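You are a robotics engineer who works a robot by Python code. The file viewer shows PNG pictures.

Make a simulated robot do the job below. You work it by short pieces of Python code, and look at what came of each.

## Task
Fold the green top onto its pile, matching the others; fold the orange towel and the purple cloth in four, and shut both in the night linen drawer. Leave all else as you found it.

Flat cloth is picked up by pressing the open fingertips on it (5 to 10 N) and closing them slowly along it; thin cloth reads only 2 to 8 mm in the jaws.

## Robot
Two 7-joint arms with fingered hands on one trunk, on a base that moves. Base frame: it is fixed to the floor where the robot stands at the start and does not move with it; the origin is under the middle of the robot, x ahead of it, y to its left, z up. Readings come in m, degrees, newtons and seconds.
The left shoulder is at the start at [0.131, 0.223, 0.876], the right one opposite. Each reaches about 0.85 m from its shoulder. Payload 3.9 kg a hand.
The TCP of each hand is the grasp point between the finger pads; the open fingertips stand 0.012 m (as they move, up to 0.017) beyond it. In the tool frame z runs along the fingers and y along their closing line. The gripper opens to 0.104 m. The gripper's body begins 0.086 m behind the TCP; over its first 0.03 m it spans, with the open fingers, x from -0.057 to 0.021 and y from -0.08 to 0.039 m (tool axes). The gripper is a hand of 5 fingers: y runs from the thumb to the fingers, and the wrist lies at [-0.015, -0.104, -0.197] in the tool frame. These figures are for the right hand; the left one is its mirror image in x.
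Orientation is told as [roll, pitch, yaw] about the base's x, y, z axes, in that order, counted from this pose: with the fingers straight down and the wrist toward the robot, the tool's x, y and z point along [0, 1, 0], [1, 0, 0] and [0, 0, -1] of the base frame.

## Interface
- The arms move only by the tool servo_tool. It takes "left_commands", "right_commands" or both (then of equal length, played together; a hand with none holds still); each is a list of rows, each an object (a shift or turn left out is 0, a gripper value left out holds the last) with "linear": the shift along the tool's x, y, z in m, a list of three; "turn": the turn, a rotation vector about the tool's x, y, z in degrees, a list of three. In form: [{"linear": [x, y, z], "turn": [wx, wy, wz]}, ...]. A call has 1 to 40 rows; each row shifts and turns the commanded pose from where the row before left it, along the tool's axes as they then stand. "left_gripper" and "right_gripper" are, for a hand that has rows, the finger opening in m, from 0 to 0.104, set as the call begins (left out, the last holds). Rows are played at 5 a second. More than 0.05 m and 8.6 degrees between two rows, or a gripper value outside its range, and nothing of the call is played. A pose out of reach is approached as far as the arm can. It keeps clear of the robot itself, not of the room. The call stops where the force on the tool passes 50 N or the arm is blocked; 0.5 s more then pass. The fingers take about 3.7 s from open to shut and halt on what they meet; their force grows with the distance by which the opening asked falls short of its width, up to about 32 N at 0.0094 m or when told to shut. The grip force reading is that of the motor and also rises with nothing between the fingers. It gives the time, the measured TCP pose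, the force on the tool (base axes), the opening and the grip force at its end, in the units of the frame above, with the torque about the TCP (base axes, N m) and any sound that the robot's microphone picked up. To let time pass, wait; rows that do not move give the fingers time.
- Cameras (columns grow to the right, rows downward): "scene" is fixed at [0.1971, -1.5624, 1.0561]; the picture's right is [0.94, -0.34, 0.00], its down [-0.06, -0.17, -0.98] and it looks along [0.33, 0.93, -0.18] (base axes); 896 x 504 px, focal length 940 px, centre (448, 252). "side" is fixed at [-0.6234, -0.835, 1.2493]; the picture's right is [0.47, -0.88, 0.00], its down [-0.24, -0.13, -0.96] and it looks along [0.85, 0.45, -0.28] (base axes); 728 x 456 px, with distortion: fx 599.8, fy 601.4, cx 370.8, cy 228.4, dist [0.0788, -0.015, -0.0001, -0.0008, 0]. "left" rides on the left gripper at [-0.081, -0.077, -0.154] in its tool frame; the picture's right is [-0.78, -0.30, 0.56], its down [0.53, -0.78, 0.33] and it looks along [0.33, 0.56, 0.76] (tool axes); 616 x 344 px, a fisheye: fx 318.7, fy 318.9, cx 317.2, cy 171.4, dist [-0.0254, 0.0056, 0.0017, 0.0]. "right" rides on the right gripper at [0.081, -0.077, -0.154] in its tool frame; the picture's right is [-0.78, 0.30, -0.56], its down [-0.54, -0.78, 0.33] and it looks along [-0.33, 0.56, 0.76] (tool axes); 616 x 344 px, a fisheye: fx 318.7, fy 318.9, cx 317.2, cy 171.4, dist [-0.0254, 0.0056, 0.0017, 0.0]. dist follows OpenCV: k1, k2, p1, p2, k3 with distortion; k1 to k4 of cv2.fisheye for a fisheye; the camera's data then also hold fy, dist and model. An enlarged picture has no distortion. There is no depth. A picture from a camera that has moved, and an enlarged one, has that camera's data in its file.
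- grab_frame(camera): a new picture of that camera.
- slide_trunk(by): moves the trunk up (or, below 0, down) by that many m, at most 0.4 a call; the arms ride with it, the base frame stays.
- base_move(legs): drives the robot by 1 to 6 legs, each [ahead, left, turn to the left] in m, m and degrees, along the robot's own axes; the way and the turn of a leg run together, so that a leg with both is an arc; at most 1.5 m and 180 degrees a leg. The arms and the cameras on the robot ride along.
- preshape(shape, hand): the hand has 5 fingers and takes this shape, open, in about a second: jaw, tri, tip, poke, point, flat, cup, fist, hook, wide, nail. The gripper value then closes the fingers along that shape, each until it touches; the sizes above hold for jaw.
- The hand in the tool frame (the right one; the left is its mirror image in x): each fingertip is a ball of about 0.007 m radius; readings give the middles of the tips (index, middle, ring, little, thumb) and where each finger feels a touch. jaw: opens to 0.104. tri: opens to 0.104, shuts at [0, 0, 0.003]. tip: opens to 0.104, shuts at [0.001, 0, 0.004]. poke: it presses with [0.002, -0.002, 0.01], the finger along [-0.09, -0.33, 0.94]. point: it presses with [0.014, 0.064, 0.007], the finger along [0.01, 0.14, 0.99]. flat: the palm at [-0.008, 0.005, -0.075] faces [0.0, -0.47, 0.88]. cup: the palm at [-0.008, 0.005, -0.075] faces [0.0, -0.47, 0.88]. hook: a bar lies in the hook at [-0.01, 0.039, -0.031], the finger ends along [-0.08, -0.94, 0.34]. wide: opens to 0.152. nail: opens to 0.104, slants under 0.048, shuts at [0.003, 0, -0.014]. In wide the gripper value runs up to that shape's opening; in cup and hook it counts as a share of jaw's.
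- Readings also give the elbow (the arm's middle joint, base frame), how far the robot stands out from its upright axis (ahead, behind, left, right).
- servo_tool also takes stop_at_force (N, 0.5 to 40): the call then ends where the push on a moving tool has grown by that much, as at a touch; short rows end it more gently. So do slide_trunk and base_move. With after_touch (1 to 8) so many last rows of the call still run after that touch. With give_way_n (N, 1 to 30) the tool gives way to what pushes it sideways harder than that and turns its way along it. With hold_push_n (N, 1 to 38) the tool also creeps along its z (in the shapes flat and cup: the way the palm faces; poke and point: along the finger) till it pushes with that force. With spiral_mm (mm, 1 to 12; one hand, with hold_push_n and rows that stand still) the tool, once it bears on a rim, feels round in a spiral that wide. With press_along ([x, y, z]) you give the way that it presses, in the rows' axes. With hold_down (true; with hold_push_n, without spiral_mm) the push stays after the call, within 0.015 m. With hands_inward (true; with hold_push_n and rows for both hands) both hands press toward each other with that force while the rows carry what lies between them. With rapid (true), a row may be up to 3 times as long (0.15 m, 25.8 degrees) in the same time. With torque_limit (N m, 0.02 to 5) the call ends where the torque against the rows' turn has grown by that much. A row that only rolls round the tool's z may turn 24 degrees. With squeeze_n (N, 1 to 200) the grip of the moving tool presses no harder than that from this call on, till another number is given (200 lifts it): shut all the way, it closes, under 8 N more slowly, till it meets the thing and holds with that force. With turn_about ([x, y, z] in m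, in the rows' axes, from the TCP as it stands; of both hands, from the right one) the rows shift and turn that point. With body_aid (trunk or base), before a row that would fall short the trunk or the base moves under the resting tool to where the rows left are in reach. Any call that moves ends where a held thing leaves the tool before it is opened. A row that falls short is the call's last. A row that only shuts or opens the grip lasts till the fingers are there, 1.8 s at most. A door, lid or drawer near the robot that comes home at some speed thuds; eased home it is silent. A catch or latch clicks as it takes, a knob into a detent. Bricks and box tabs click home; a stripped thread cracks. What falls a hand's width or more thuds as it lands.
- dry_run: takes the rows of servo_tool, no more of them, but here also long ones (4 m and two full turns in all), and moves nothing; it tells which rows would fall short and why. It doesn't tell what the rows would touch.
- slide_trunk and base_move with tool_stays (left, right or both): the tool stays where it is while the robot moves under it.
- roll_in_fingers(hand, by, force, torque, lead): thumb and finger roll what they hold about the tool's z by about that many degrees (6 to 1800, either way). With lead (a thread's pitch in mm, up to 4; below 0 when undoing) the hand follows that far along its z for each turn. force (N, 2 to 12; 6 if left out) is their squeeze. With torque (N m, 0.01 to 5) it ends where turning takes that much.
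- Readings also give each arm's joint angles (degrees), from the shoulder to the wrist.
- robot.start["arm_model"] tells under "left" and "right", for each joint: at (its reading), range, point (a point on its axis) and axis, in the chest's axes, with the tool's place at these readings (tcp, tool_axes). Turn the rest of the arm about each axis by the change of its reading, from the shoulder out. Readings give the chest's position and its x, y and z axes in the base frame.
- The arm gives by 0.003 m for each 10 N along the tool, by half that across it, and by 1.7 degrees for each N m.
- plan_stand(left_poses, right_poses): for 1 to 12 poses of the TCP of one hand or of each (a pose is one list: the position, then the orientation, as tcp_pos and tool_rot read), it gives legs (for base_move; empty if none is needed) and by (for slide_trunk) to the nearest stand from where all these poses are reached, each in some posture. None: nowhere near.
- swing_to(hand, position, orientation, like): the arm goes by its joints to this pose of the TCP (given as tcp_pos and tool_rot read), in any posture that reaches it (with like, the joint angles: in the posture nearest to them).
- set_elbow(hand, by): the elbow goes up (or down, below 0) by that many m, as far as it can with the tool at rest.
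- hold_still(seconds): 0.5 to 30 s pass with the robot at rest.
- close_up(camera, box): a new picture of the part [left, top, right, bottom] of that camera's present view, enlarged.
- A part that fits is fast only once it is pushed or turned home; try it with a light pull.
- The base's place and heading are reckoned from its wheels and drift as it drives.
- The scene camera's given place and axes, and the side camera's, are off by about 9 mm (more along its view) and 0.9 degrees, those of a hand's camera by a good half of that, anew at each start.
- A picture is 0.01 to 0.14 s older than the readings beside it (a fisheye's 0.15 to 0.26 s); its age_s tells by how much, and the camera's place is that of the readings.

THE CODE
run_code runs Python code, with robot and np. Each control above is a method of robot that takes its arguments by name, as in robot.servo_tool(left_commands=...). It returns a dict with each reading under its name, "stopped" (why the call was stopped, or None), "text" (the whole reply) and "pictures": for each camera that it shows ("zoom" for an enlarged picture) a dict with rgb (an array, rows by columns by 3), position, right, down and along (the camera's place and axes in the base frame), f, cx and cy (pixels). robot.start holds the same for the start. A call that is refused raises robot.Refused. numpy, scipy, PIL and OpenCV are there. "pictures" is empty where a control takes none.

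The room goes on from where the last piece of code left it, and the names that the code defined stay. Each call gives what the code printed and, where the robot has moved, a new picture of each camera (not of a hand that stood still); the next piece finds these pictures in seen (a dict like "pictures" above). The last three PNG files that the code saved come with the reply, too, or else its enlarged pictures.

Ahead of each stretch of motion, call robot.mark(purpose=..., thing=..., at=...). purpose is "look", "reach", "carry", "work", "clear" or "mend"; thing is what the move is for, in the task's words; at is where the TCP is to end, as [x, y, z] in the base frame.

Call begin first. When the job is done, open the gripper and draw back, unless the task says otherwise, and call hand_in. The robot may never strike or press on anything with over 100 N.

Request:
begin()

```text
The code runs in /workdir/runs/start0.
t: 0.0
left_tcp_pos: [0.5657, 0.0033, 0.7935]
left_tool_rot: [0.1, 0.1, -0.1]
left_contact_force: [0.0, 0.0, 0.0]
left_moment: [0.0, 0.0, 0.0]
left_grip_width: 0.1036
left_finger_force: 0.2
left_shape: jaw
left_fingertips: [[-0.0056, 0.0584, 0.0032], [0.0111, 0.0596, 0.004], [0.0278, 0.0602, 0.0003], [0.0435, 0.0566, -0.0192], [0.0008, -0.0591, 0.0021]]
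left_joint angles: [126.7, 20.2, -80.7, 108.0, 66.9, -97.0, 84.3]
left_elbow: [0.438, 0.318, 0.941]
right_tcp_pos: [0.4565, -0.3905, 0.8264]
right_tool_rot: [0.0, 0.2, 0.1]
right_contact_force: [0.0, 0.0, 0.0]
right_moment: [0.0, 0.0, 0.0]
right_grip_width: 0.1036
right_finger_force: 0.1
right_shape: jaw
right_fingertips: [[0.0062, 0.0582, 0.0036], [-0.0104, 0.0589, 0.0041], [-0.0285, 0.0592, -0.0009], [-0.0432, 0.0572, -0.02], [-0.0002, -0.0599, 0.0027]]
right_joint angles: [54.8, 122.9, -16.5, 126.3, -74.0, 52.3, -152.1]
right_elbow: [0.063, -0.501, 1.036]
trunk travel left (down, up): [-0.036, 0.356]
robot x, y, heading: [-0.0012, -0.0025, 0.1]
stands out: [0.64, 0.46, 0.38, 0.58]
chest position: [0.0974, -0.0014, 0.8925]
chest axes: [[0.9015, 0.0007, -0.4328], [0.0, 1.0, 0.0016], [0.4328, -0.0014, 0.9015]]
at 0 s; pictures: scene, right, left, side
```

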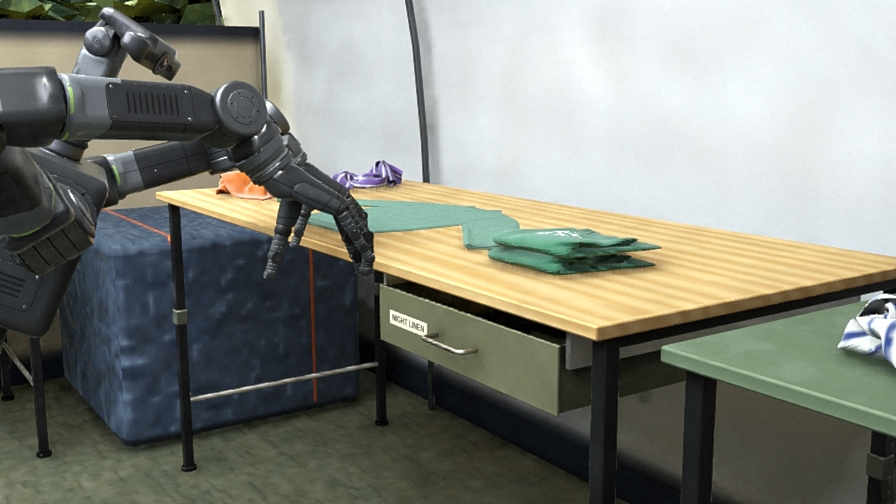

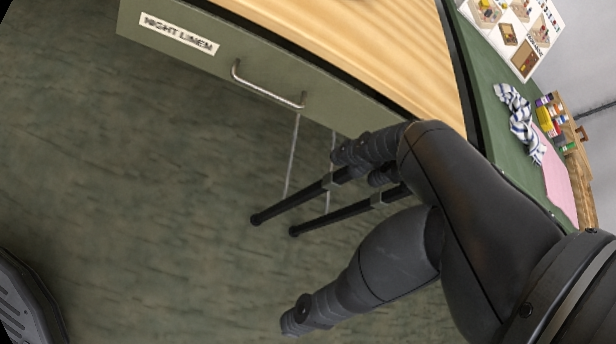

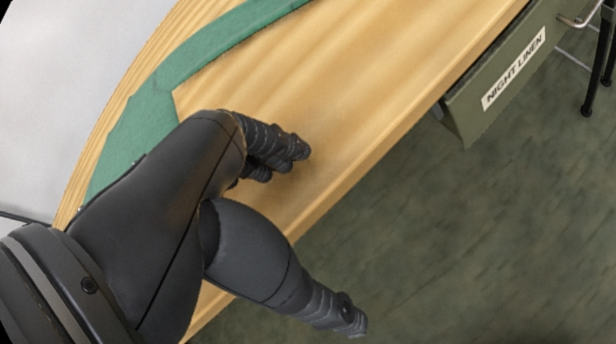

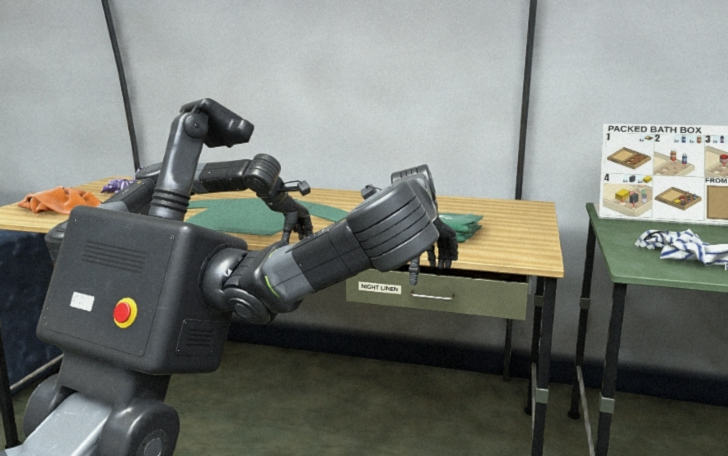

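```python
import json
print(robot.start.keys())
for k,v in robot.start['pictures'].items():
    print(k,{a:(b if a!='rgb' else b.shape) for a,b in v.items()})
print(robot.start['arm_model'])
from PIL import Image
def save(p,name):
    Image.fromarray(np.asarray(p['rgb']).astype(np.uint8)).save(name)
r=robot.close_up(camera='scene',box=[460,190,700,325]); save(r['pictures']['zoom'],'a.png')
print({a:(b if a!='rgb' else b.shape) for a,b in r['pictures']['zoom'].items()})
r=robot.close_up(camera='scene',box=[190,130,430,265]); save(r['pictures']['zoom'],'b.png')
r=robot.close_up(camera='scene',box=[290,150,570,300]); save(r['pictures']['zoom'],'c.png')
```

```text
dict_keys(['stopped', 'text', 't', 'left_tcp_pos', 'left_tool_rot', 'left_contact_force', 'left_moment', 'left_grip_width', 'left_finger_force', 'left_shape', 'left_fingertips', 'left_joint angles', 'left_elbow', 'right_tcp_pos', 'right_tool_rot', 'right_contact_force', 'right_moment', 'right_grip_width', 'right_finger_force', 'right_shape', 'right_fingertips', 'right_joint angles', 'right_elbow', 'trunk travel left (down, up)', 'robot x, y, heading', 'stands out', 'chest position', 'chest axes', 'pictures', 'arm_model'])
scene {'position': array([ 0.1971, -1.5624,  1.0561]), 'right': array([ 0.9405, -0.3398,  0.    ]), 'down': array([-0.0606, -0.1679, -0.9839]), 'along': array([ 0.3343,  0.9254, -0.1785]), 'f': 940.5, 'cx': 448.0, 'cy': 252.0, 'age_s': 0.096, 'rgb': (504, 896, 3)}
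right {'position': array([ 0.3804, -0.308 ,  0.9807]), 'right': array([ 0.2998, -0.7758,  0.5553]), 'down': array([-0.7758, -0.537 , -0.3313]), 'along': array([ 0.5552, -0.3315, -0.7629]), 'f': 318.7, 'cx': 317.2, 'cy': 171.4, 'fy': 318.9, 'dist': array([-0.0254,  0.0056,  0.0017,  0.    ]), 'model': 'fisheye', 'age_s': 0.174, 'rgb': (344, 616, 3)}
left {'position': array([ 0.4892, -0.0784,  0.9483]), 'right': array([-0.2965, -0.7748, -0.5584]), 'down': array([-0.777 ,  0.5357, -0.3306]), 'along': array([ 0.5552,  0.336 , -0.7608]), 'f': 318.7, 'cx': 317.2, 'cy': 171.4, 'fy': 318.9, 'dist': array([-0.0254,  0.0056,  0.0017,  0.    ]), 'model': 'fisheye', 'age_s': 0.208, 'rgb': (344, 616, 3)}
side {'position': array([-0.6234, -0.835 ,  1.2493]), 'right': array([ 0.4661, -0.8847,  0.    ]), 'down': array([-0.2441, -0.1286, -0.9612]), 'along': array([ 0.8504,  0.448 , -0.2759]), 'f': 599.8, 'cx': 370.8, 'cy': 228.4, 'fy': 601.4, 'dist': array([ 0.0788, -0.015 , -0.0001, -0.0008,  0.    ]), 'model': 'radial', 'age_s': 0.11, 'rgb': (456, 728, 3)}
{'left': {'at': [126.71, 20.18, -80.72, 108.02, 66.88, -97.05, 84.34], 'range': [[-66.0, 170.0], [-23.0, 147.0], [-147.0, 147.0], [2.0, 144.0], [-164.0, 164.0], [-115.0, 115.0], [-172.0, 172.0]], 'point': [[0.0373, 0.1549, -0.0004], [0.0374, 0.2244, -0.0005], [0.1112, 0.2584, 0.0548], [0.2869, 0.319, 0.1905], [0.2959, 0.2243, 0.2173], [0.2823, 0.0213, 0.2469], [0.3312, 0.0212, 0.2217]], 'axis': [[-0.0007, -1.0, 0.0014], [-0.6001, 0.0015, 0.7999], [-0.751, -0.3453, -0.5628], [0.6367, -0.1529, -0.7558], [0.066, 0.9874, -0.1442], [-0.4566, -0.0986, -0.8842], [-0.8886, 0.0021, 0.4586]], 'slides': [False, False, False, False, False, False, False], 'tcp': [0.462, 0.0058, 0.1145], 'tool_axes': [[0.0018, 1.0, -0.001], [0.9011, -0.0012, 0.4337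], [0.4337, -0.0017, -0.9011]]}, 'right': {'at': [54.79, 122.85, -16.5, 126.25, -74.0, 52.29, -152.06], 'range': [[-66.0, 170.0], [-23.0, 147.0], [-147.0, 147.0], [2.0, 144.0], [-164.0, 164.0], [-115.0, 115.0], [-172.0, 172.0]], 'point': [[0.0371, -0.1522, 0.0], [0.0371, -0.2217, 0.0001], [-0.0066, -0.3042, 0.0308], [-0.0937, -0.4997, 0.1155], [-0.0084, -0.479, 0.1609], [0.1693, -0.4024, 0.2304], [0.2182, -0.4025, 0.2051]], 'axis': [[-0.0007, -1.0, 0.0014], [-0.5741, -0.0008, -0.8188], [-0.4447, -0.8393, 0.3126], [-0.496, 0.5214, 0.6943], [0.8644, 0.3724, 0.3378], [-0.2159, 0.8817, -0.4194], [0.888, -0.0013, -0.4599]], 'slides': [False, False, False, False, False, False, False], 'tcp': [0.3488, -0.3879, 0.0976], 'tool_axes': [[-0.0006, 1.0, -0.0039], [0.9017, 0.0022, 0.4324], [0.4324, -0.0033, -0.9017]]}}
{'position': array([ 0.1971, -1.5624,  1.0561]), 'right': array([ 0.9405, -0.3398,  0.    ]), 'down': array([-0.0606, -0.1679, -0.9839]), 'along': array([ 0.3343,  0.9254, -0.1785]), 'f': 3511.1, 'cx': -44.8, 'cy': 231.5, 'age_s': 0.096, 'rgb': (504, 896, 3)}
at 0 s; pictures: a.png, b.png, c.png
```

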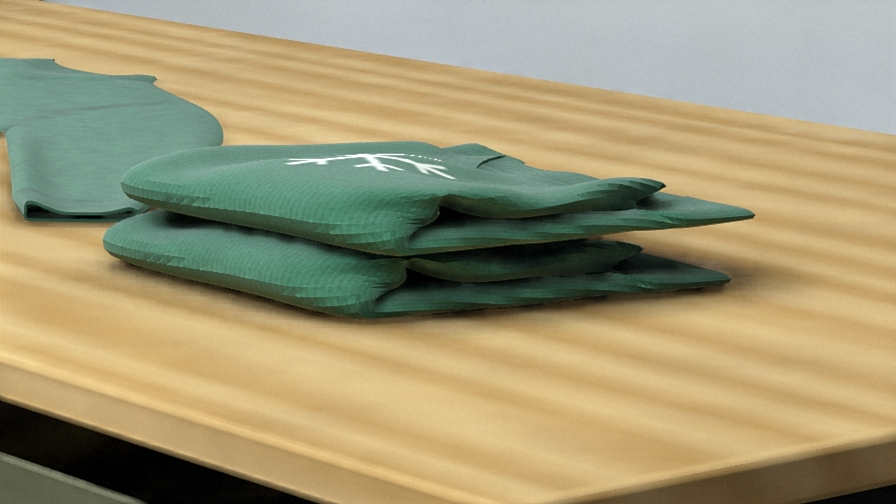

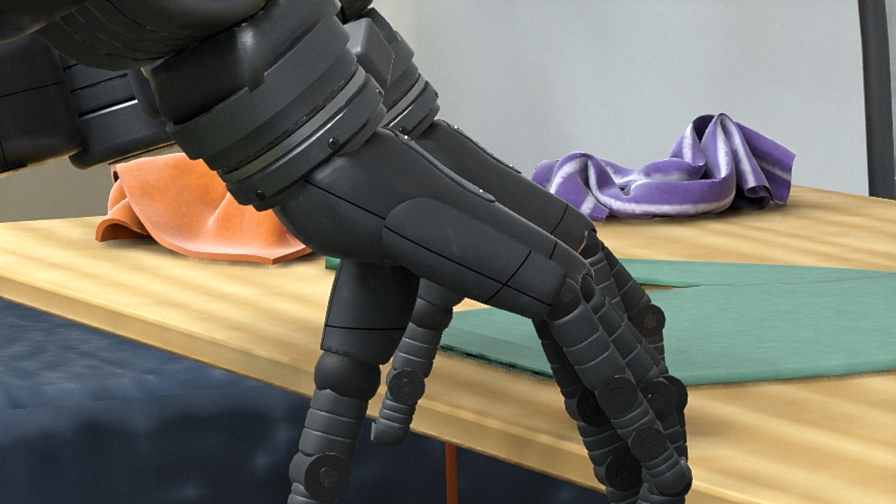

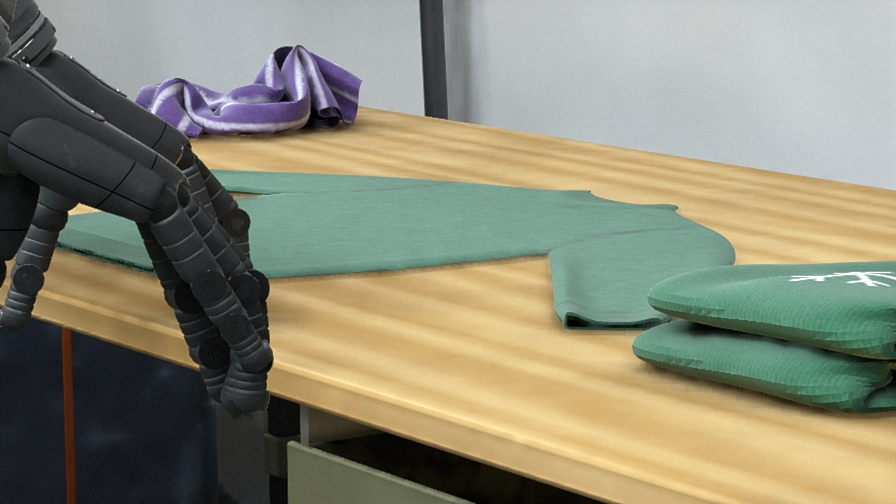

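```python
r=robot.close_up(camera='side',box=[0,150,182,264]); save(r['pictures']['zoom'],'a.png')
r=robot.close_up(camera='side',box=[160,150,382,290]); save(r['pictures']['zoom'],'b.png')
r=robot.close_up(camera='side',box=[340,180,580,330]); save(r['pictures']['zoom'],'c.png')
```

```text
at 0 s; pictures: a.png, b.png, c.png
```

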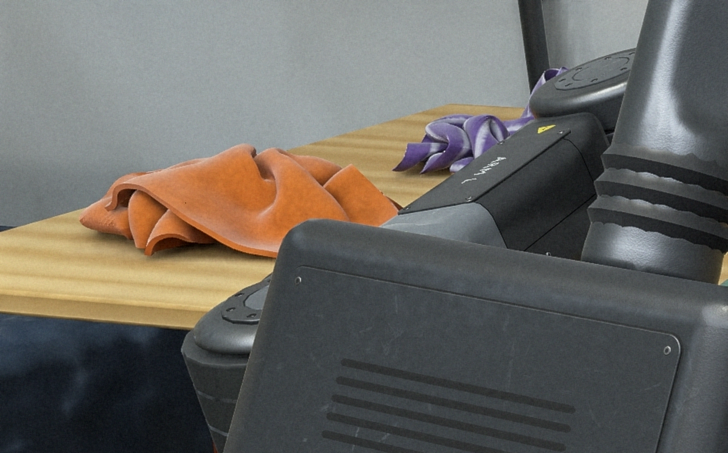

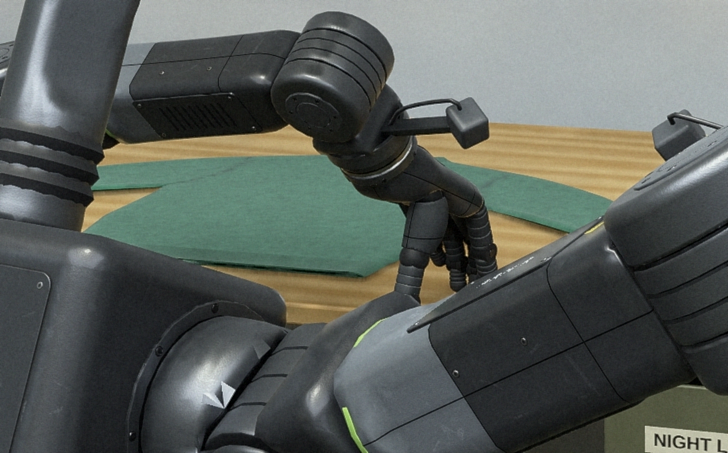

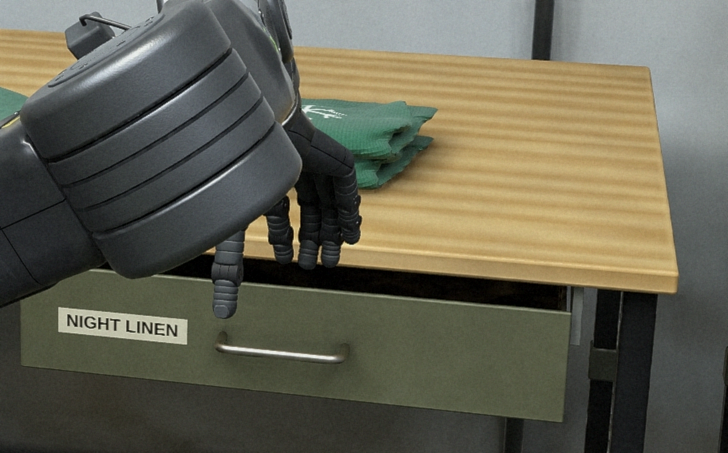

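```python
import cv2
from scipy.spatial.transform import Rotation as Rot
np.set_printoptions(precision=4,suppress=True,linewidth=150)
def camR(c): 
    return np.array([c['right'],c['down'],c['along']])
def Kmat(c): return np.array([[c['f'],0,c['cx']],[0,c.get('fy',c['f']),c['cy']],[0,0,1.]])
def ray(c,u,v):
    pt=np.array([[[u,v]]],float)
    m=c.get('model')
    if m=='fisheye': n=cv2.fisheye.undistortPoints(pt,Kmat(c),np.array(c['dist'],float))[0,0]
    elif m=='radial': n=cv2.undistortPoints(pt,Kmat(c),np.array(c['dist'],float))[0,0]
    else: n=np.array([(u-c['cx'])/c['f'],(v-c['cy'])/c.get('fy',c['f'])])
    d=camR(c).T@np.array([n[0],n[1],1.]); return np.array(c['position']),d/np.linalg.norm(d)
def onz(c,u,v,z):
    o,d=ray(c,u,v); return o+d*(z-o[2])/d[2]
def proj(c,P):
    P=np.asarray(P,float).reshape(-1,3)
    X=(P-np.array(c['position']))@camR(c).T
    m=c.get('model'); fx=c['f']; fy=c.get('fy',fx)
    if m=='fisheye':
        r=np.hypot(X[:,0],X[:,1])+1e-12; th=np.arctan2(r,X[:,2]); k=c['dist']
        td=th*(1+k[0]*th**2+k[1]*th**4+k[2]*th**6+k[3]*th**8)
        x=X[:,0]/r*td; y=X[:,1]/r*td
        bad=th>1.5
    else:
        x=X[:,0]/X[:,2]; y=X[:,1]/X[:,2]; bad=X[:,2]<=0
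        if m=='radial':
            k1,k2,p1,p2,k3=c['dist']; r2=x*x+y*y; bad|=r2>1.2
            g=1+k1*r2+k2*r2**2+k3*r2**3
            x,y=x*g+2*p1*x*y+p2*(r2+2*x*x), y*g+p1*(r2+2*y*y)+2*p2*x*y
    uv=np.stack([fx*x+c['cx'],fy*y+c['cy']],1); uv[bad]=-1e4
    return uv
def tri(*obs):
    A=np.zeros((3,3)); b=np.zeros(3); rs=[]
    for c,u,v in obs:
        o,d=ray(c,u,v); M=np.eye(3)-np.outer(d,d); A+=M; b+=M@o; rs.append((o,M))
    P=np.linalg.solve(A,b); return P,[round(float(np.linalg.norm(M@(P-o))),4) for o,M in rs]
S0=robot.start['pictures']
sc,sd,L0,R0=S0['scene'],S0['side'],S0['left'],S0['right']
print('corner',tri((sc,597,329),(sd,563.5,271.5)))
print('back corner',tri((sc,896,256),(sd,554.5,202)))
print('handle L',tri((sc,424,337),(sd,413,294),(R0,235,73)))
print('handle R',tri((sc,466,352),(sd,452,298),(R0,302,107)))
print('label TL',tri((sc,390,310),(sd,359.5,281.5),(R0,142,12),(L0,481,98)))
print('label BR',tri((sc,427,336),(sd,401.5,294),(R0,214,56),(L0,544,42)))
print('drawer BL',tri((sc,381,339),(sd,347,301),(R0,117,33),(L0,466,149)))
print('drawer BR',tri((sc,558,415),(sd,525.5,319.5)))
print('drawer TR',tri((sc,560,346),(sd,528,283)))
```

```text
corner (array([ 0.7232, -0.6202,  0.7742]), [0.0027, 0.0027])
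back corner (array([ 1.307 , -0.48  ,  0.7978]), [0.001, 0.001])
handle L (array([ 0.6277, -0.2894,  0.6923]), [0.0107, 0.0024, 0.0096])
handle R (array([ 0.655 , -0.3814,  0.6895]), [0.0064, 0.0011, 0.0055])
label TL (array([ 0.6245, -0.1431,  0.6995]), [0.0152, 0.0019, 0.0059, 0.0093])
label BR (array([ 0.6499, -0.2483,  0.6782]), [0.0122, 0.0027, 0.0059, 0.0076])
drawer BL (array([ 0.6191, -0.1101,  0.6421]), [0.0157, 0.0009, 0.0075, 0.009])
drawer BR (array([ 0.7124, -0.5463,  0.6445]), [0.0025, 0.0025])
drawer TR (array([ 0.7136, -0.5456,  0.7352]), [0.0034, 0.0034])
at 0 s; pictures: none, as the robot has not moved
```

```python
def ortho(c,z,xr,yr,res=0.002,grid=0.1):
    # picture: up = +x, left = +y
    xs=np.arange(xr[1],xr[0],-res); ys=np.arange(yr[1],yr[0],-res)
    X,Y=np.meshgrid(xs,ys,indexing='ij')
    uv=proj(c,np.stack([X.ravel(),Y.ravel(),np.full(X.size,z)],1)).astype(np.float32)
    im=cv2.remap(np.ascontiguousarray(c['rgb']).astype(np.uint8),uv[:,0].reshape(X.shape),uv[:,1].reshape(X.shape),cv2.INTER_CUBIC)
    if grid:
        ov=im.copy()
        for x in np.arange(np.ceil(xr[0]/grid)*grid,xr[1],grid):
            r=int(round((xr[1]-x)/res)); cv2.line(ov,(0,r),(im.shape[1],r),(255,255,255),1)
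        for y in np.arange(np.ceil(yr[0]/grid)*grid,yr[1],grid):
            q=int(round((yr[1]-y)/res)); cv2.line(ov,(q,0),(q,im.shape[0]),(255,255,255),1)
        im=cv2.addWeighted(ov,0.35,im,0.65,0)
        for x in np.arange(np.ceil(xr[0]/grid)*grid,xr[1],grid):
            r=int(round((xr[1]-x)/res)); cv2.putText(im,'%.2f'%x,(2,r-2),0,0.4,(255,0,0),1)
        for y in np.arange(np.ceil(yr[0]/grid)*grid,yr[1],grid):
            q=int(round((yr[1]-y)/res)); cv2.putText(im,'%.2f'%y,(q+2,12),0,0.4,(255,0,0),1)
    return im
def sv(im,name): Image.fromarray(im).save(name)
sv(ortho(sc,0.775,(0.2,1.5),(-0.8,1.5)),'a.png')
sv(ortho(sd,0.775,(0.2,1.5),(-0.8,1.5)),'b.png')
sv(ortho(L0,0.775,(0.2,1.5),(-0.8,1.5)),'c.png')
```

```text
at 0 s; pictures: a.png, b.png, c.png
```

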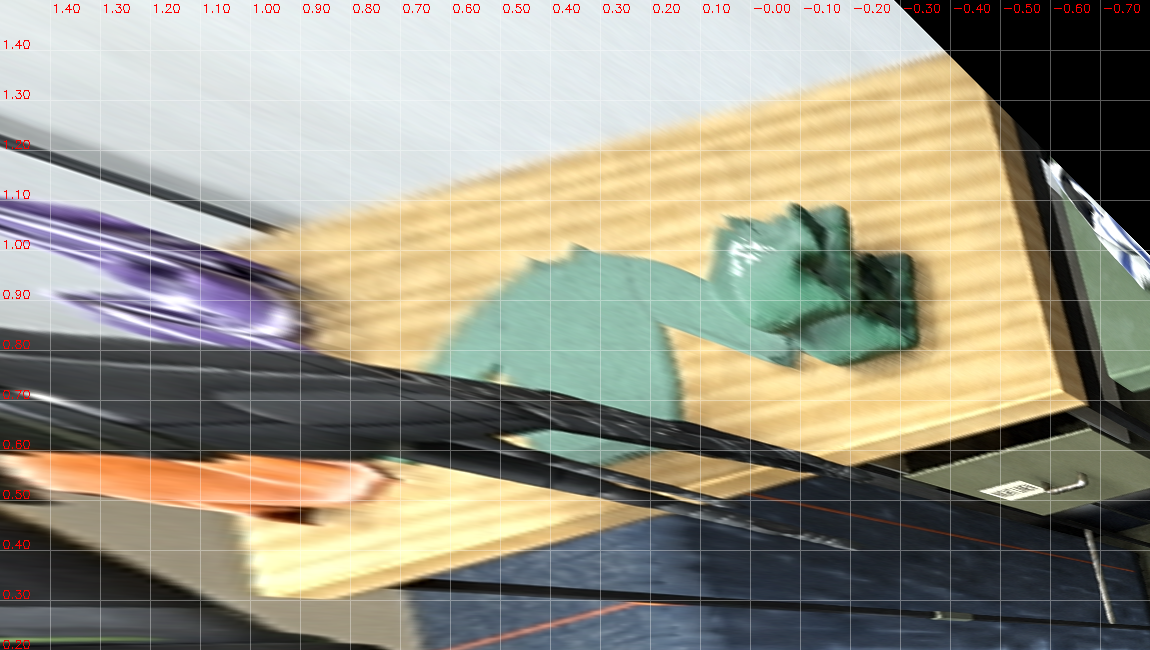

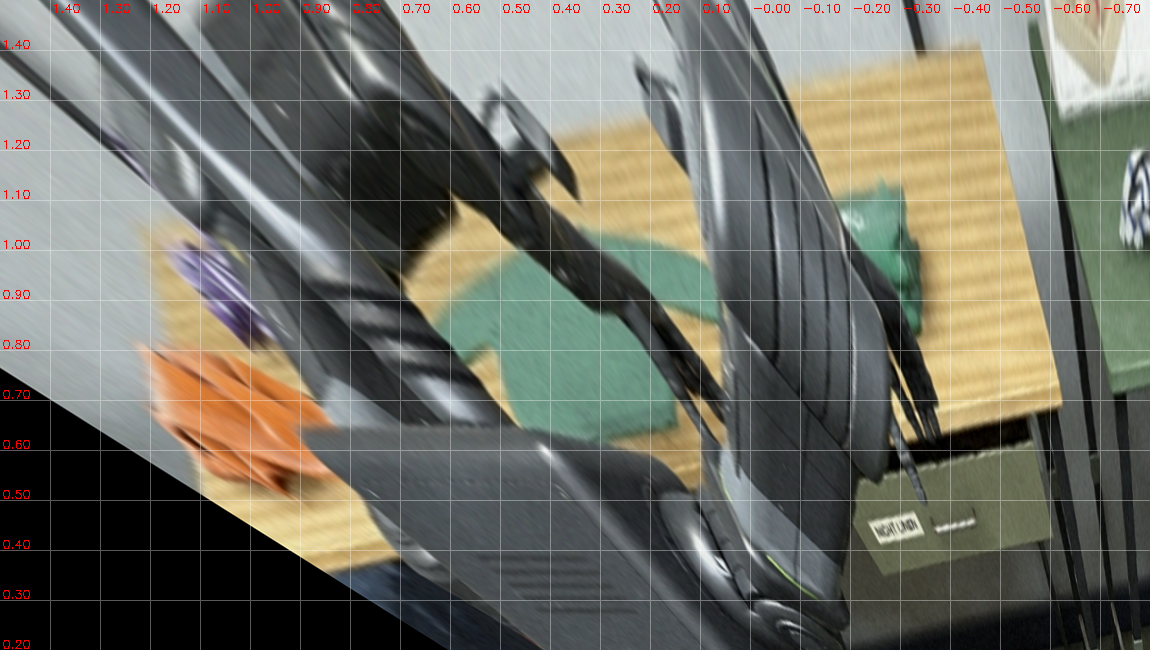

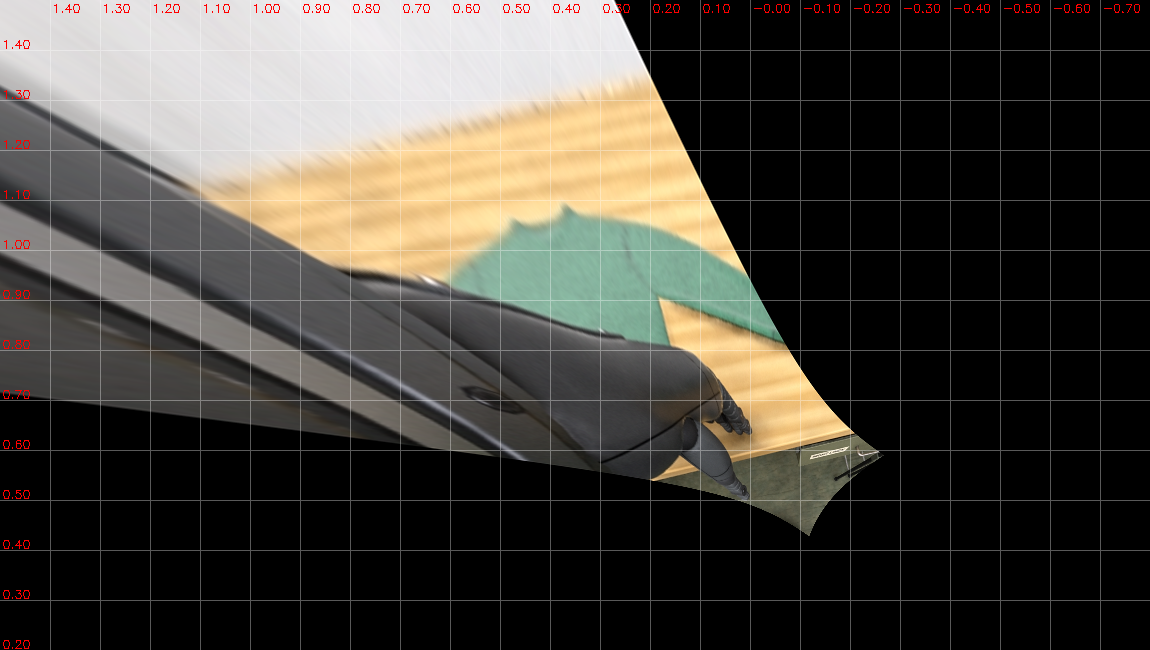

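```python
def brief(r,hands=('left','right')):
    s='t=%.1f stop=%s'%(r['t'],r['stopped'])
    for h in hands:
        if h+'_tcp_pos' in r: s+='\n %s p=%s r=%s F=%s w=%s ff=%s el=%s q=%s'%(h,r[h+'_tcp_pos'],r[h+'_tool_rot'],r.get(h+'_contact_force'),r.get(h+'_grip_width'),r.get(h+'_finger_force'),r.get(h+'_elbow'),r.get(h+'_joint angles'))
    print(s)
robot.mark(purpose='reach',thing='green top',at=[0.566,0.003,1.07])
r=robot.slide_trunk(by=0.28)
print(r['text'])
```

```text
t: 3.9
left_tcp_pos: [0.5665, 0.0033, 1.0723]
left_tool_rot: [0.2, 0.1, -0.1]
left_contact_force: [0.0, 0.2, 0.0]
left_moment: [-0.03, 0.0, -0.01]
left_grip_width: 0.1036
left_finger_force: 0.0
left_shape: jaw
left_fingertips: [[-0.0056, 0.0584, 0.0032], [0.0111, 0.0596, 0.004], [0.0278, 0.0602, 0.0003], [0.0435, 0.0566, -0.0192], [0.0008, -0.0591, 0.0021]]
left_joint angles: [81.4, 11.6, -63.0, 84.5, 42.8, -96.4, 58.6]
left_elbow: [0.338, 0.271, 1.155]
right_tcp_pos: [0.4571, -0.3911, 1.1056]
right_tool_rot: [0.1, 0.0, 0.2]
right_contact_force: [-0.1, 0.1, -0.1]
right_moment: [-0.01, -0.02, -0.01]
right_grip_width: 0.1036
right_finger_force: 0.0
right_shape: jaw
right_fingertips: [[0.0062, 0.0582, 0.0036], [-0.0104, 0.0589, 0.0041], [-0.0285, 0.0592, -0.0009], [-0.0432, 0.0572, -0.02], [-0.0002, -0.0599, 0.0027]]
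right_joint angles: [-11.7, 118.0, 12.9, 110.1, -84.3, 46.6, -146.7]
right_elbow: [0.071, -0.51, 1.351]
trunk travel left (down, up): [-0.316, 0.076]
robot x, y, heading: [-0.0012, -0.0025, 0.1]
stands out: [0.64, 0.36, 0.34, 0.59]
chest position: [-0.022, -0.0022, 1.2021]
chest axes: [[0.9997, 0.0001, -0.0232], [0.0, 1.0, 0.0018], [0.0232, -0.0018, 0.9997]]
at 4 s; pictures: scene, right, left, side
```

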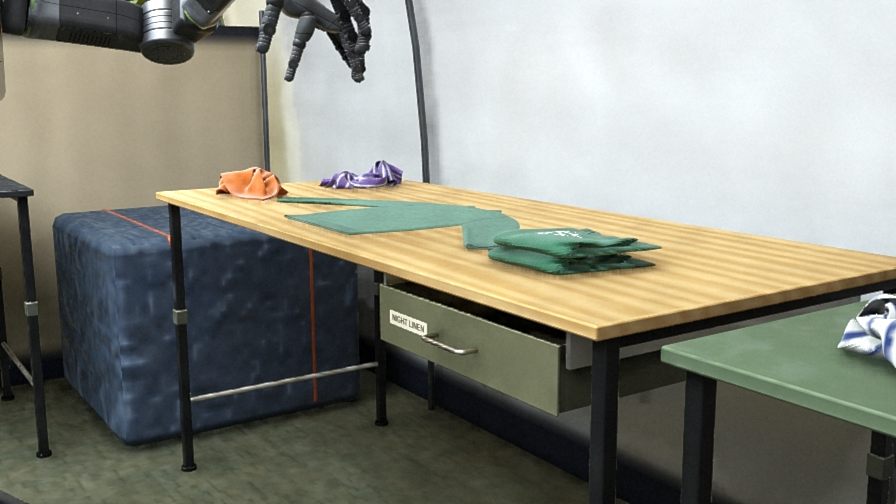

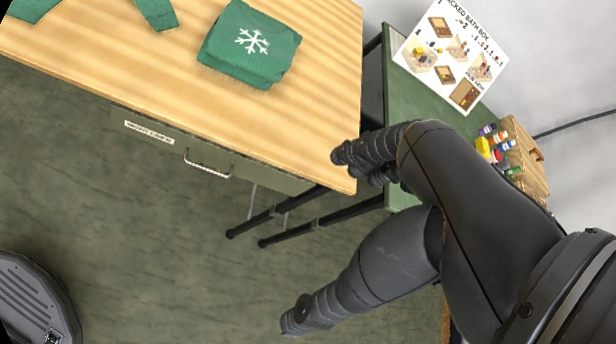

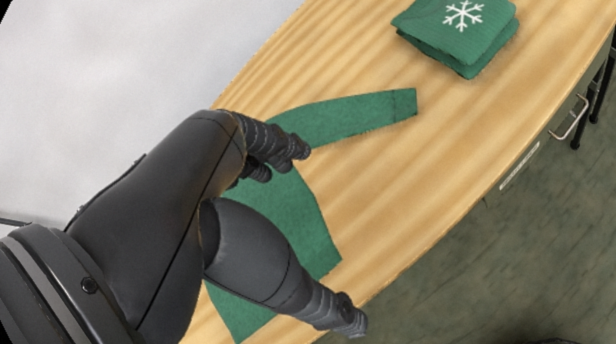

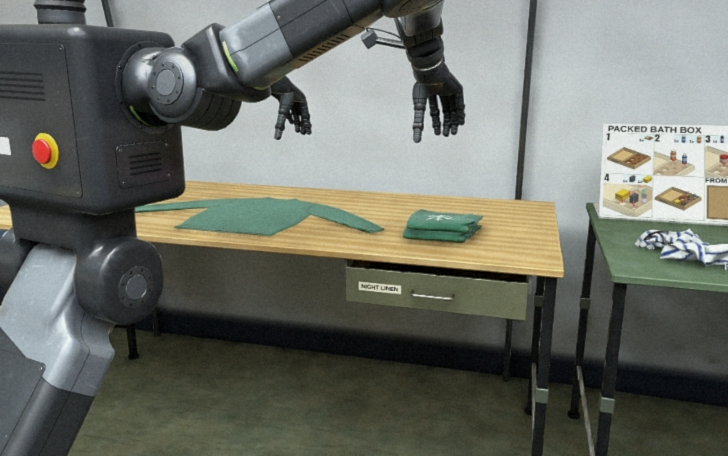

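```python
P1=dict(seen)
def zoom(cam,box,name=None):
    r=robot.close_up(camera=cam,box=box); p=r['pictures']['zoom']
    if name: save(p,name)
    return p
zr=zoom('right',[160,0,340,100],'a.png')
zl=zoom('left',[360,0,540,100],'b.png')
zs=zoom('side',[380,185,505,263],'c.png')
```

```text
at 4 s; pictures: a.png, b.png, c.png
```

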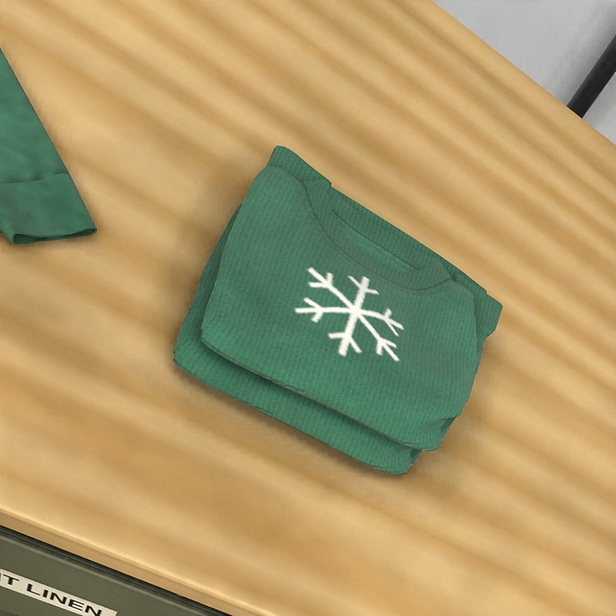

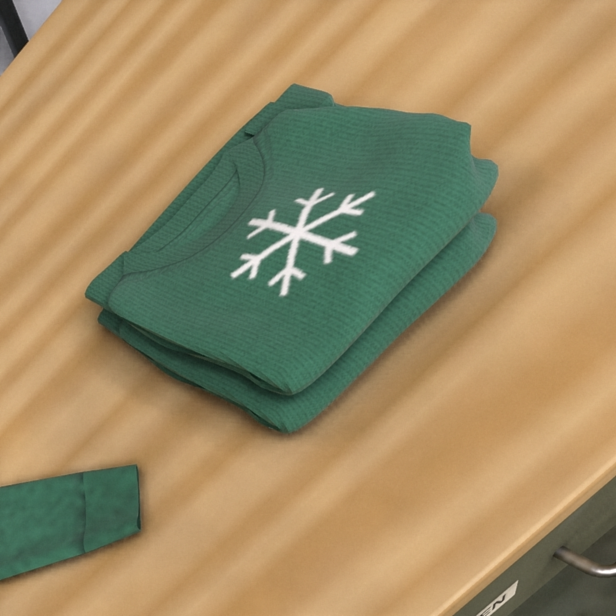

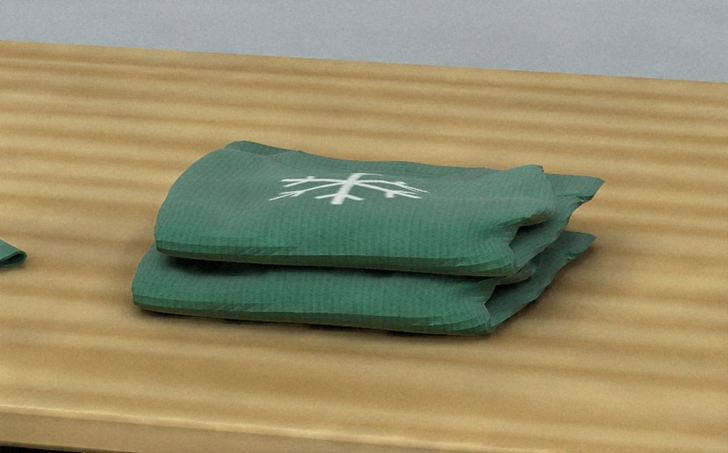

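```python
z_sd=zoom('side',[125,140,395,309],'a.png')
z_sc=zoom('scene',[265,140,535,292],'b.png')
z_r=zoom('right',[0,0,200,110],'c.png')
```

```text
at 4 s; pictures: a.png, b.png, c.png
```

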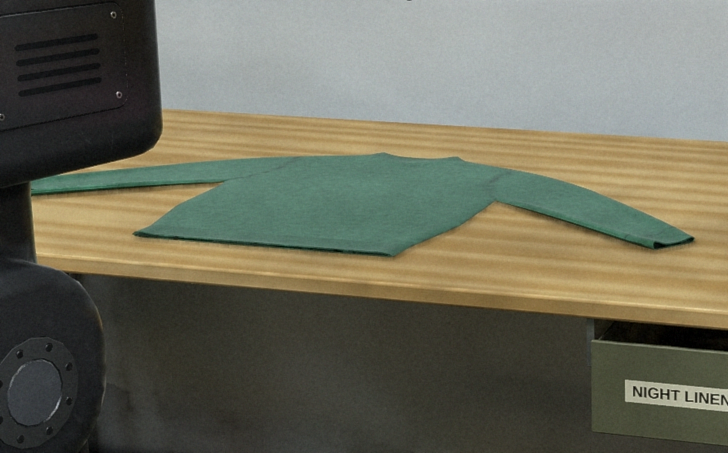

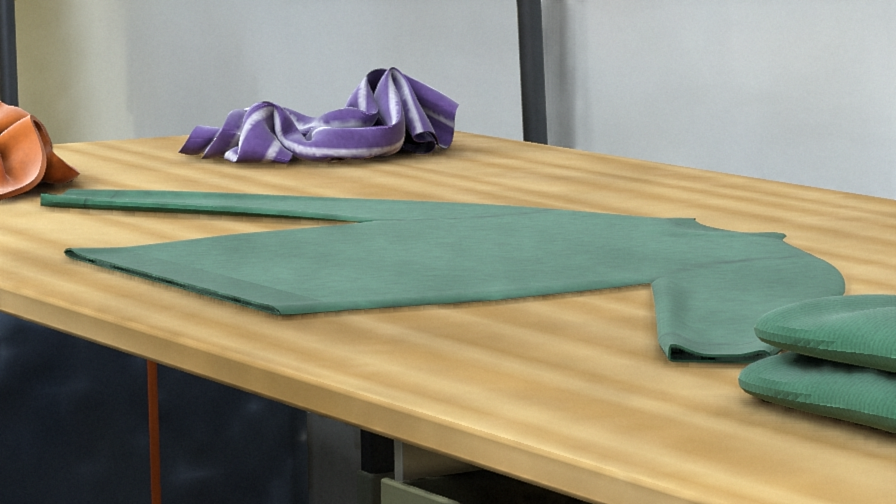

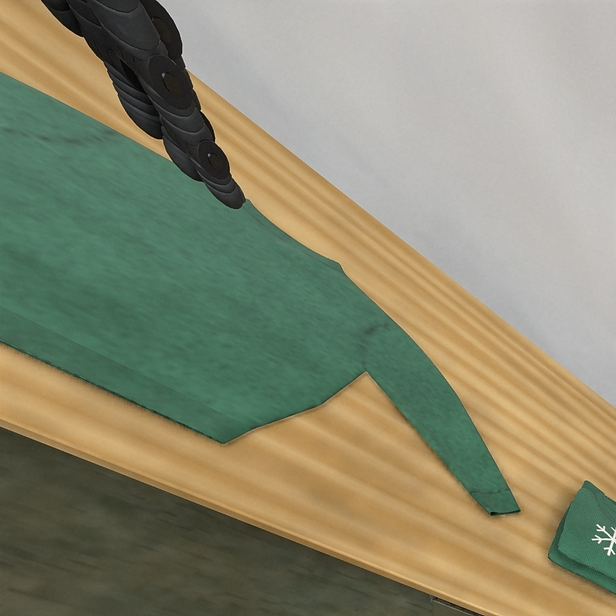

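```python
from scipy.optimize import least_squares
R_DEF=np.array([[0,1,0],[1,0,0],[0,0,-1.]]).T  # columns tool x,y,z in base
def rpy2R(rpy): return Rot.from_euler('xyz',rpy,degrees=True).as_matrix()@R_DEF
def R2rpy(R): return Rot.from_matrix(R@R_DEF.T).as_euler('xyz',degrees=True)
r1=r if 'left_tcp_pos' in r else None
RH={'left':rpy2R([0.15,0.1,-0.1]),'right':rpy2R([0.05,0.1,0.15])}
def corr(c,name,par,Rt=None):
    c=dict(c); w=par[:3]; t=par[3:]
    if name in('left','right'):
        Rt=RH[name] if Rt is None else Rt
        w=Rt@w; t=Rt@t
    Q=Rot.from_rotvec(w).as_matrix()
    for k in('right','down','along'): c[k]=Q@np.array(c[k])
    c['position']=np.array(c['position'])+t
    return c
sz0=dict(sc); sz0.update(f=3511.1,cx=-44.8,cy=231.5)
pics={'zr':(zr,'right'),'zl':(zl,'left'),'zs':(zs,'side'),'sz0':(sz0,'scene'),'z_sd':(z_sd,'side'),'z_sc':(z_sc,'scene'),'z_r':(z_r,'right'),
 'L0':(L0,'left'),'R0':(R0,'right'),'L1':(P1['left'],'left'),'R1':(P1['right'],'right'),'sc':(sc,'scene'),'sd':(sd,'side')}
obs={
'flake':dict(zr=(357,312),zl=(299,232),zs=(353,181),sz0=(375,156)),
'fl_near':dict(zr=(343,354),zl=(356,252),zs=(336,203)),
'fl_ul':dict(zr=(309,269),zl=(233,277),zs=(282,180)),
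'fl_ll':dict(zr=(296,311),zl=(283,295),zs=(270,200)),
'fl_lr':dict(zr=(398,360),zl=(374,192),zs=(422,197)),
'pileFL':dict(zr=(277,146),zl=(85,294),zs=(238,141)),
'pileFR':dict(zr=(502,305),zl=(295,84),zs=(603,181),sz0=(754,215)),
'cuffRo':dict(zr=(96,231),zl=(137,465),z_sd=(694,239),z_r=(520,511)),
'cuffRi':dict(zr=(15,244),zl=(141,531),z_sd=(655,248),z_sc=(669,359),z_r=(492,516)),
'hemR':dict(z_sd=(394,256),z_sc=(284,314),z_r=(226,443),L1=(342,260)),
'hemL':dict(z_sd=(134,234),z_sc=(65,252),L1=(237,343)),
'pitR':dict(z_sd=(495,201),z_sc=(652,283),z_r=(367,373),L0=(171,91)),
'neckR':dict(z_sd=(458,157),z_sc=(785,234),z_r=(341,264),L0=(129,96)),
'neckL':dict(z_sd=(385,152),z_sc=(694,218),z_r=(248,200),L0=(108,131)),
'pitL':dict(z_sd=(222,181),z_sc=(362,222)),
'tFR':dict(sc=(597,329),sd=(563.5,271.5),R1=(356,190)),
'tBR':dict(sd=(554.5,202),R1=(363,9)),
'labTL':dict(sc=(390,310),sd=(359.5,281.5),R0=(142,12),L0=(481,98),R1=(125,120)),
'labBR':dict(sc=(427,336),sd=(401.5,294),R0=(214,56),L0=(544,42),R1=(172,145)),
'drBL':dict(sc=(381,339),sd=(347,301),R0=(117,33),L0=(466,149)),
'drBR':dict(sc=(558,415),sd=(525.5,319.5)),
'drTR':dict(sc=(560,346),sd=(528,283)),
}
names=list(obs); cams=['scene','side','left','right']
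X0=np.array([tri(*[(pics[k][0],*uv) for k,uv in obs[n].items()])[0] for n in names])
flat=['cuffRo','cuffRi','hemR','hemL','pitR','neckR','neckL','pitL']
def res(p):
    cp={c:p[6*i:6*i+6] for i,c in enumerate(cams)}; X=p[25:].reshape(-1,3); zt=p[24]; out=[]
    cc={k:corr(c,n,cp[n]) for k,(c,n) in pics.items()}
    for n,x in zip(names,X):
        for k,uv in obs[n].items():
            out+=list((proj(cc[k],x)[0]-uv)/(2.0 if k[0]=='z' or k=='sz0' else 1.0))
        if n in flat: out.append((x[2]-zt-0.003)/0.002)
        if n in('tFR','tBR'): out.append((x[2]-zt)/0.002)
    for c in cams:
        s=1 if c in('scene','side') else 0.55
        out+=list(cp[c][:3]/(np.radians(0.6)*s))+list(cp[c][3:]/(0.006*s))
    return np.array(out)
sol=least_squares(res,np.r_[np.zeros(24),0.77,X0.ravel()],loss='soft_l1')
p=sol.x; CP={c:p[6*i:6*i+6] for i,c in enumerate(cams)}; ZT=p[24]; XP=dict(zip(names,p[25:].reshape(-1,3)))
print('rms',np.sqrt(np.mean(res(p)**2)),'ZT',ZT)
for c in cams: print(c,np.degrees(CP[c][:3]),CP[c][3:])
for n in names: print(n,XP[n])
# fingertips check
for h,P in(('left',P1['left']),('right',P1['right'])):
    tcp={'left':[0.5665,0.0033,1.0723],'right':[0.4571,-0.3911,1.1056]}[h]
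    tips=np.array(robot.start[h+'_fingertips'])@RH[h].T+tcp
    print(h,proj(P,tips)[[0,4]],proj(corr(P,h,CP[h]),tips)[[0,4]])
```

```text
rms 0.6261245129701343 ZT 0.776672004657401
scene [ 0.0649  0.0155 -0.7611] [0.0009 0.0003 0.0036]
side [-0.1983 -0.1948  0.1153] [ 0.0011 -0.0021 -0.0013]
left [ 0.6055 -0.0656 -0.2169] [-0.0014  0.0015  0.0028]
right [0.1675 0.1362 0.2258] [ 0.0022 -0.0025 -0.0018]
flake [ 0.8738 -0.2636  0.8293]
fl_near [ 0.8311 -0.2722  0.8302]
fl_ul [ 0.8827 -0.2239  0.823 ]
fl_ll [ 0.8434 -0.2342  0.8237]
fl_lr [ 0.8607 -0.3023  0.8298]
pileFL [ 0.9772 -0.1555  0.8121]
pileFR [ 1.009  -0.3428  0.8089]
cuffRo [ 0.8343 -0.1118  0.781 ]
cuffRi [ 0.7865 -0.0898  0.7803]
hemR [0.6398 0.1314 0.779 ]
hemL [0.571  0.4167 0.7797]
pitR [0.8765 0.1648 0.7791]
neckR [1.0357 0.327  0.7802]
neckL [1.0107 0.4257 0.7806]
pitL [0.7927 0.4993 0.7792]
tFR [ 0.7415 -0.618   0.7745]
tBR [ 1.4216 -0.4586  0.7766]
labTL [ 0.6322 -0.142   0.6975]
labBR [ 0.6571 -0.2477  0.6754]
drBL [ 0.6259 -0.1092  0.6405]
drBR [ 0.7303 -0.5441  0.6431]
drTR [ 0.7317 -0.5431  0.7339]
left [[302.0523 154.2822]
 [351.5658 324.5757]] [[296.9839 152.4034]
 [346.2715 325.2142]]
right [[333.5728 155.98  ]
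 [283.5386 327.3214]] [[335.9692 154.7504]
 [287.8811 323.2689]]
at 4 s; pictures: none, as the robot has not moved
```

```python
ims=[]
tipz={}
for h,box in(('left',[240,110,400,344]),('right',[240,110,400,344])):
    zz=zoom(h,box); tipz[h]=zz
    tcp={'left':[0.5665,0.0033,1.0723],'right':[0.4571,-0.3911,1.1056]}[h]
    Rt=rpy2R({'left':[0.2,0.1,-0.1],'right':[0.1,0,0.2]}[h])
    tips=np.array(robot.start[h+'_fingertips'])@Rt.T+tcp
    im=np.ascontiguousarray(zz['rgb']).astype(np.uint8)
    im=np.clip(255*(im/255.)**0.6,0,255).astype(np.uint8)
    for cc,col in((zz,(255,0,0)),(corr(zz,h,CP[h]),(0,255,0))):
        for t,uv in zip(tips,proj(cc,tips)):
            d=(t-cc['position'])@cc['along']
            cv2.circle(im,(int(uv[0]),int(uv[1])),int(cc['f']*0.007/d),col,1)
        print(h,proj(cc,tips))
    ims.append(im)
sv(np.hstack(ims),'a.png')
```

```text
left [[264.4181 109.224 ]
 [223.254  137.5504]
 [175.0622 161.1232]
 [ 93.4256 177.8094]
 [388.3959 543.1943]]
left [[252.4703 104.774 ]
 [211.0723 133.3454]
 [162.4321 157.1491]
 [ 79.2655 174.2375]
 [374.7343 544.6136]]
right [[338.5378 112.9623]
 [379.7151 142.0342]
 [434.0876 167.5118]
 [514.0969 178.789 ]
 [213.0979 551.5643]]
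right [[344.1863 110.0622]
 [384.7356 138.5685]
 [438.3657 163.4984]
 [517.3507 174.3063]
 [224.7601 538.7367]]
at 4 s; pictures: a.png
```

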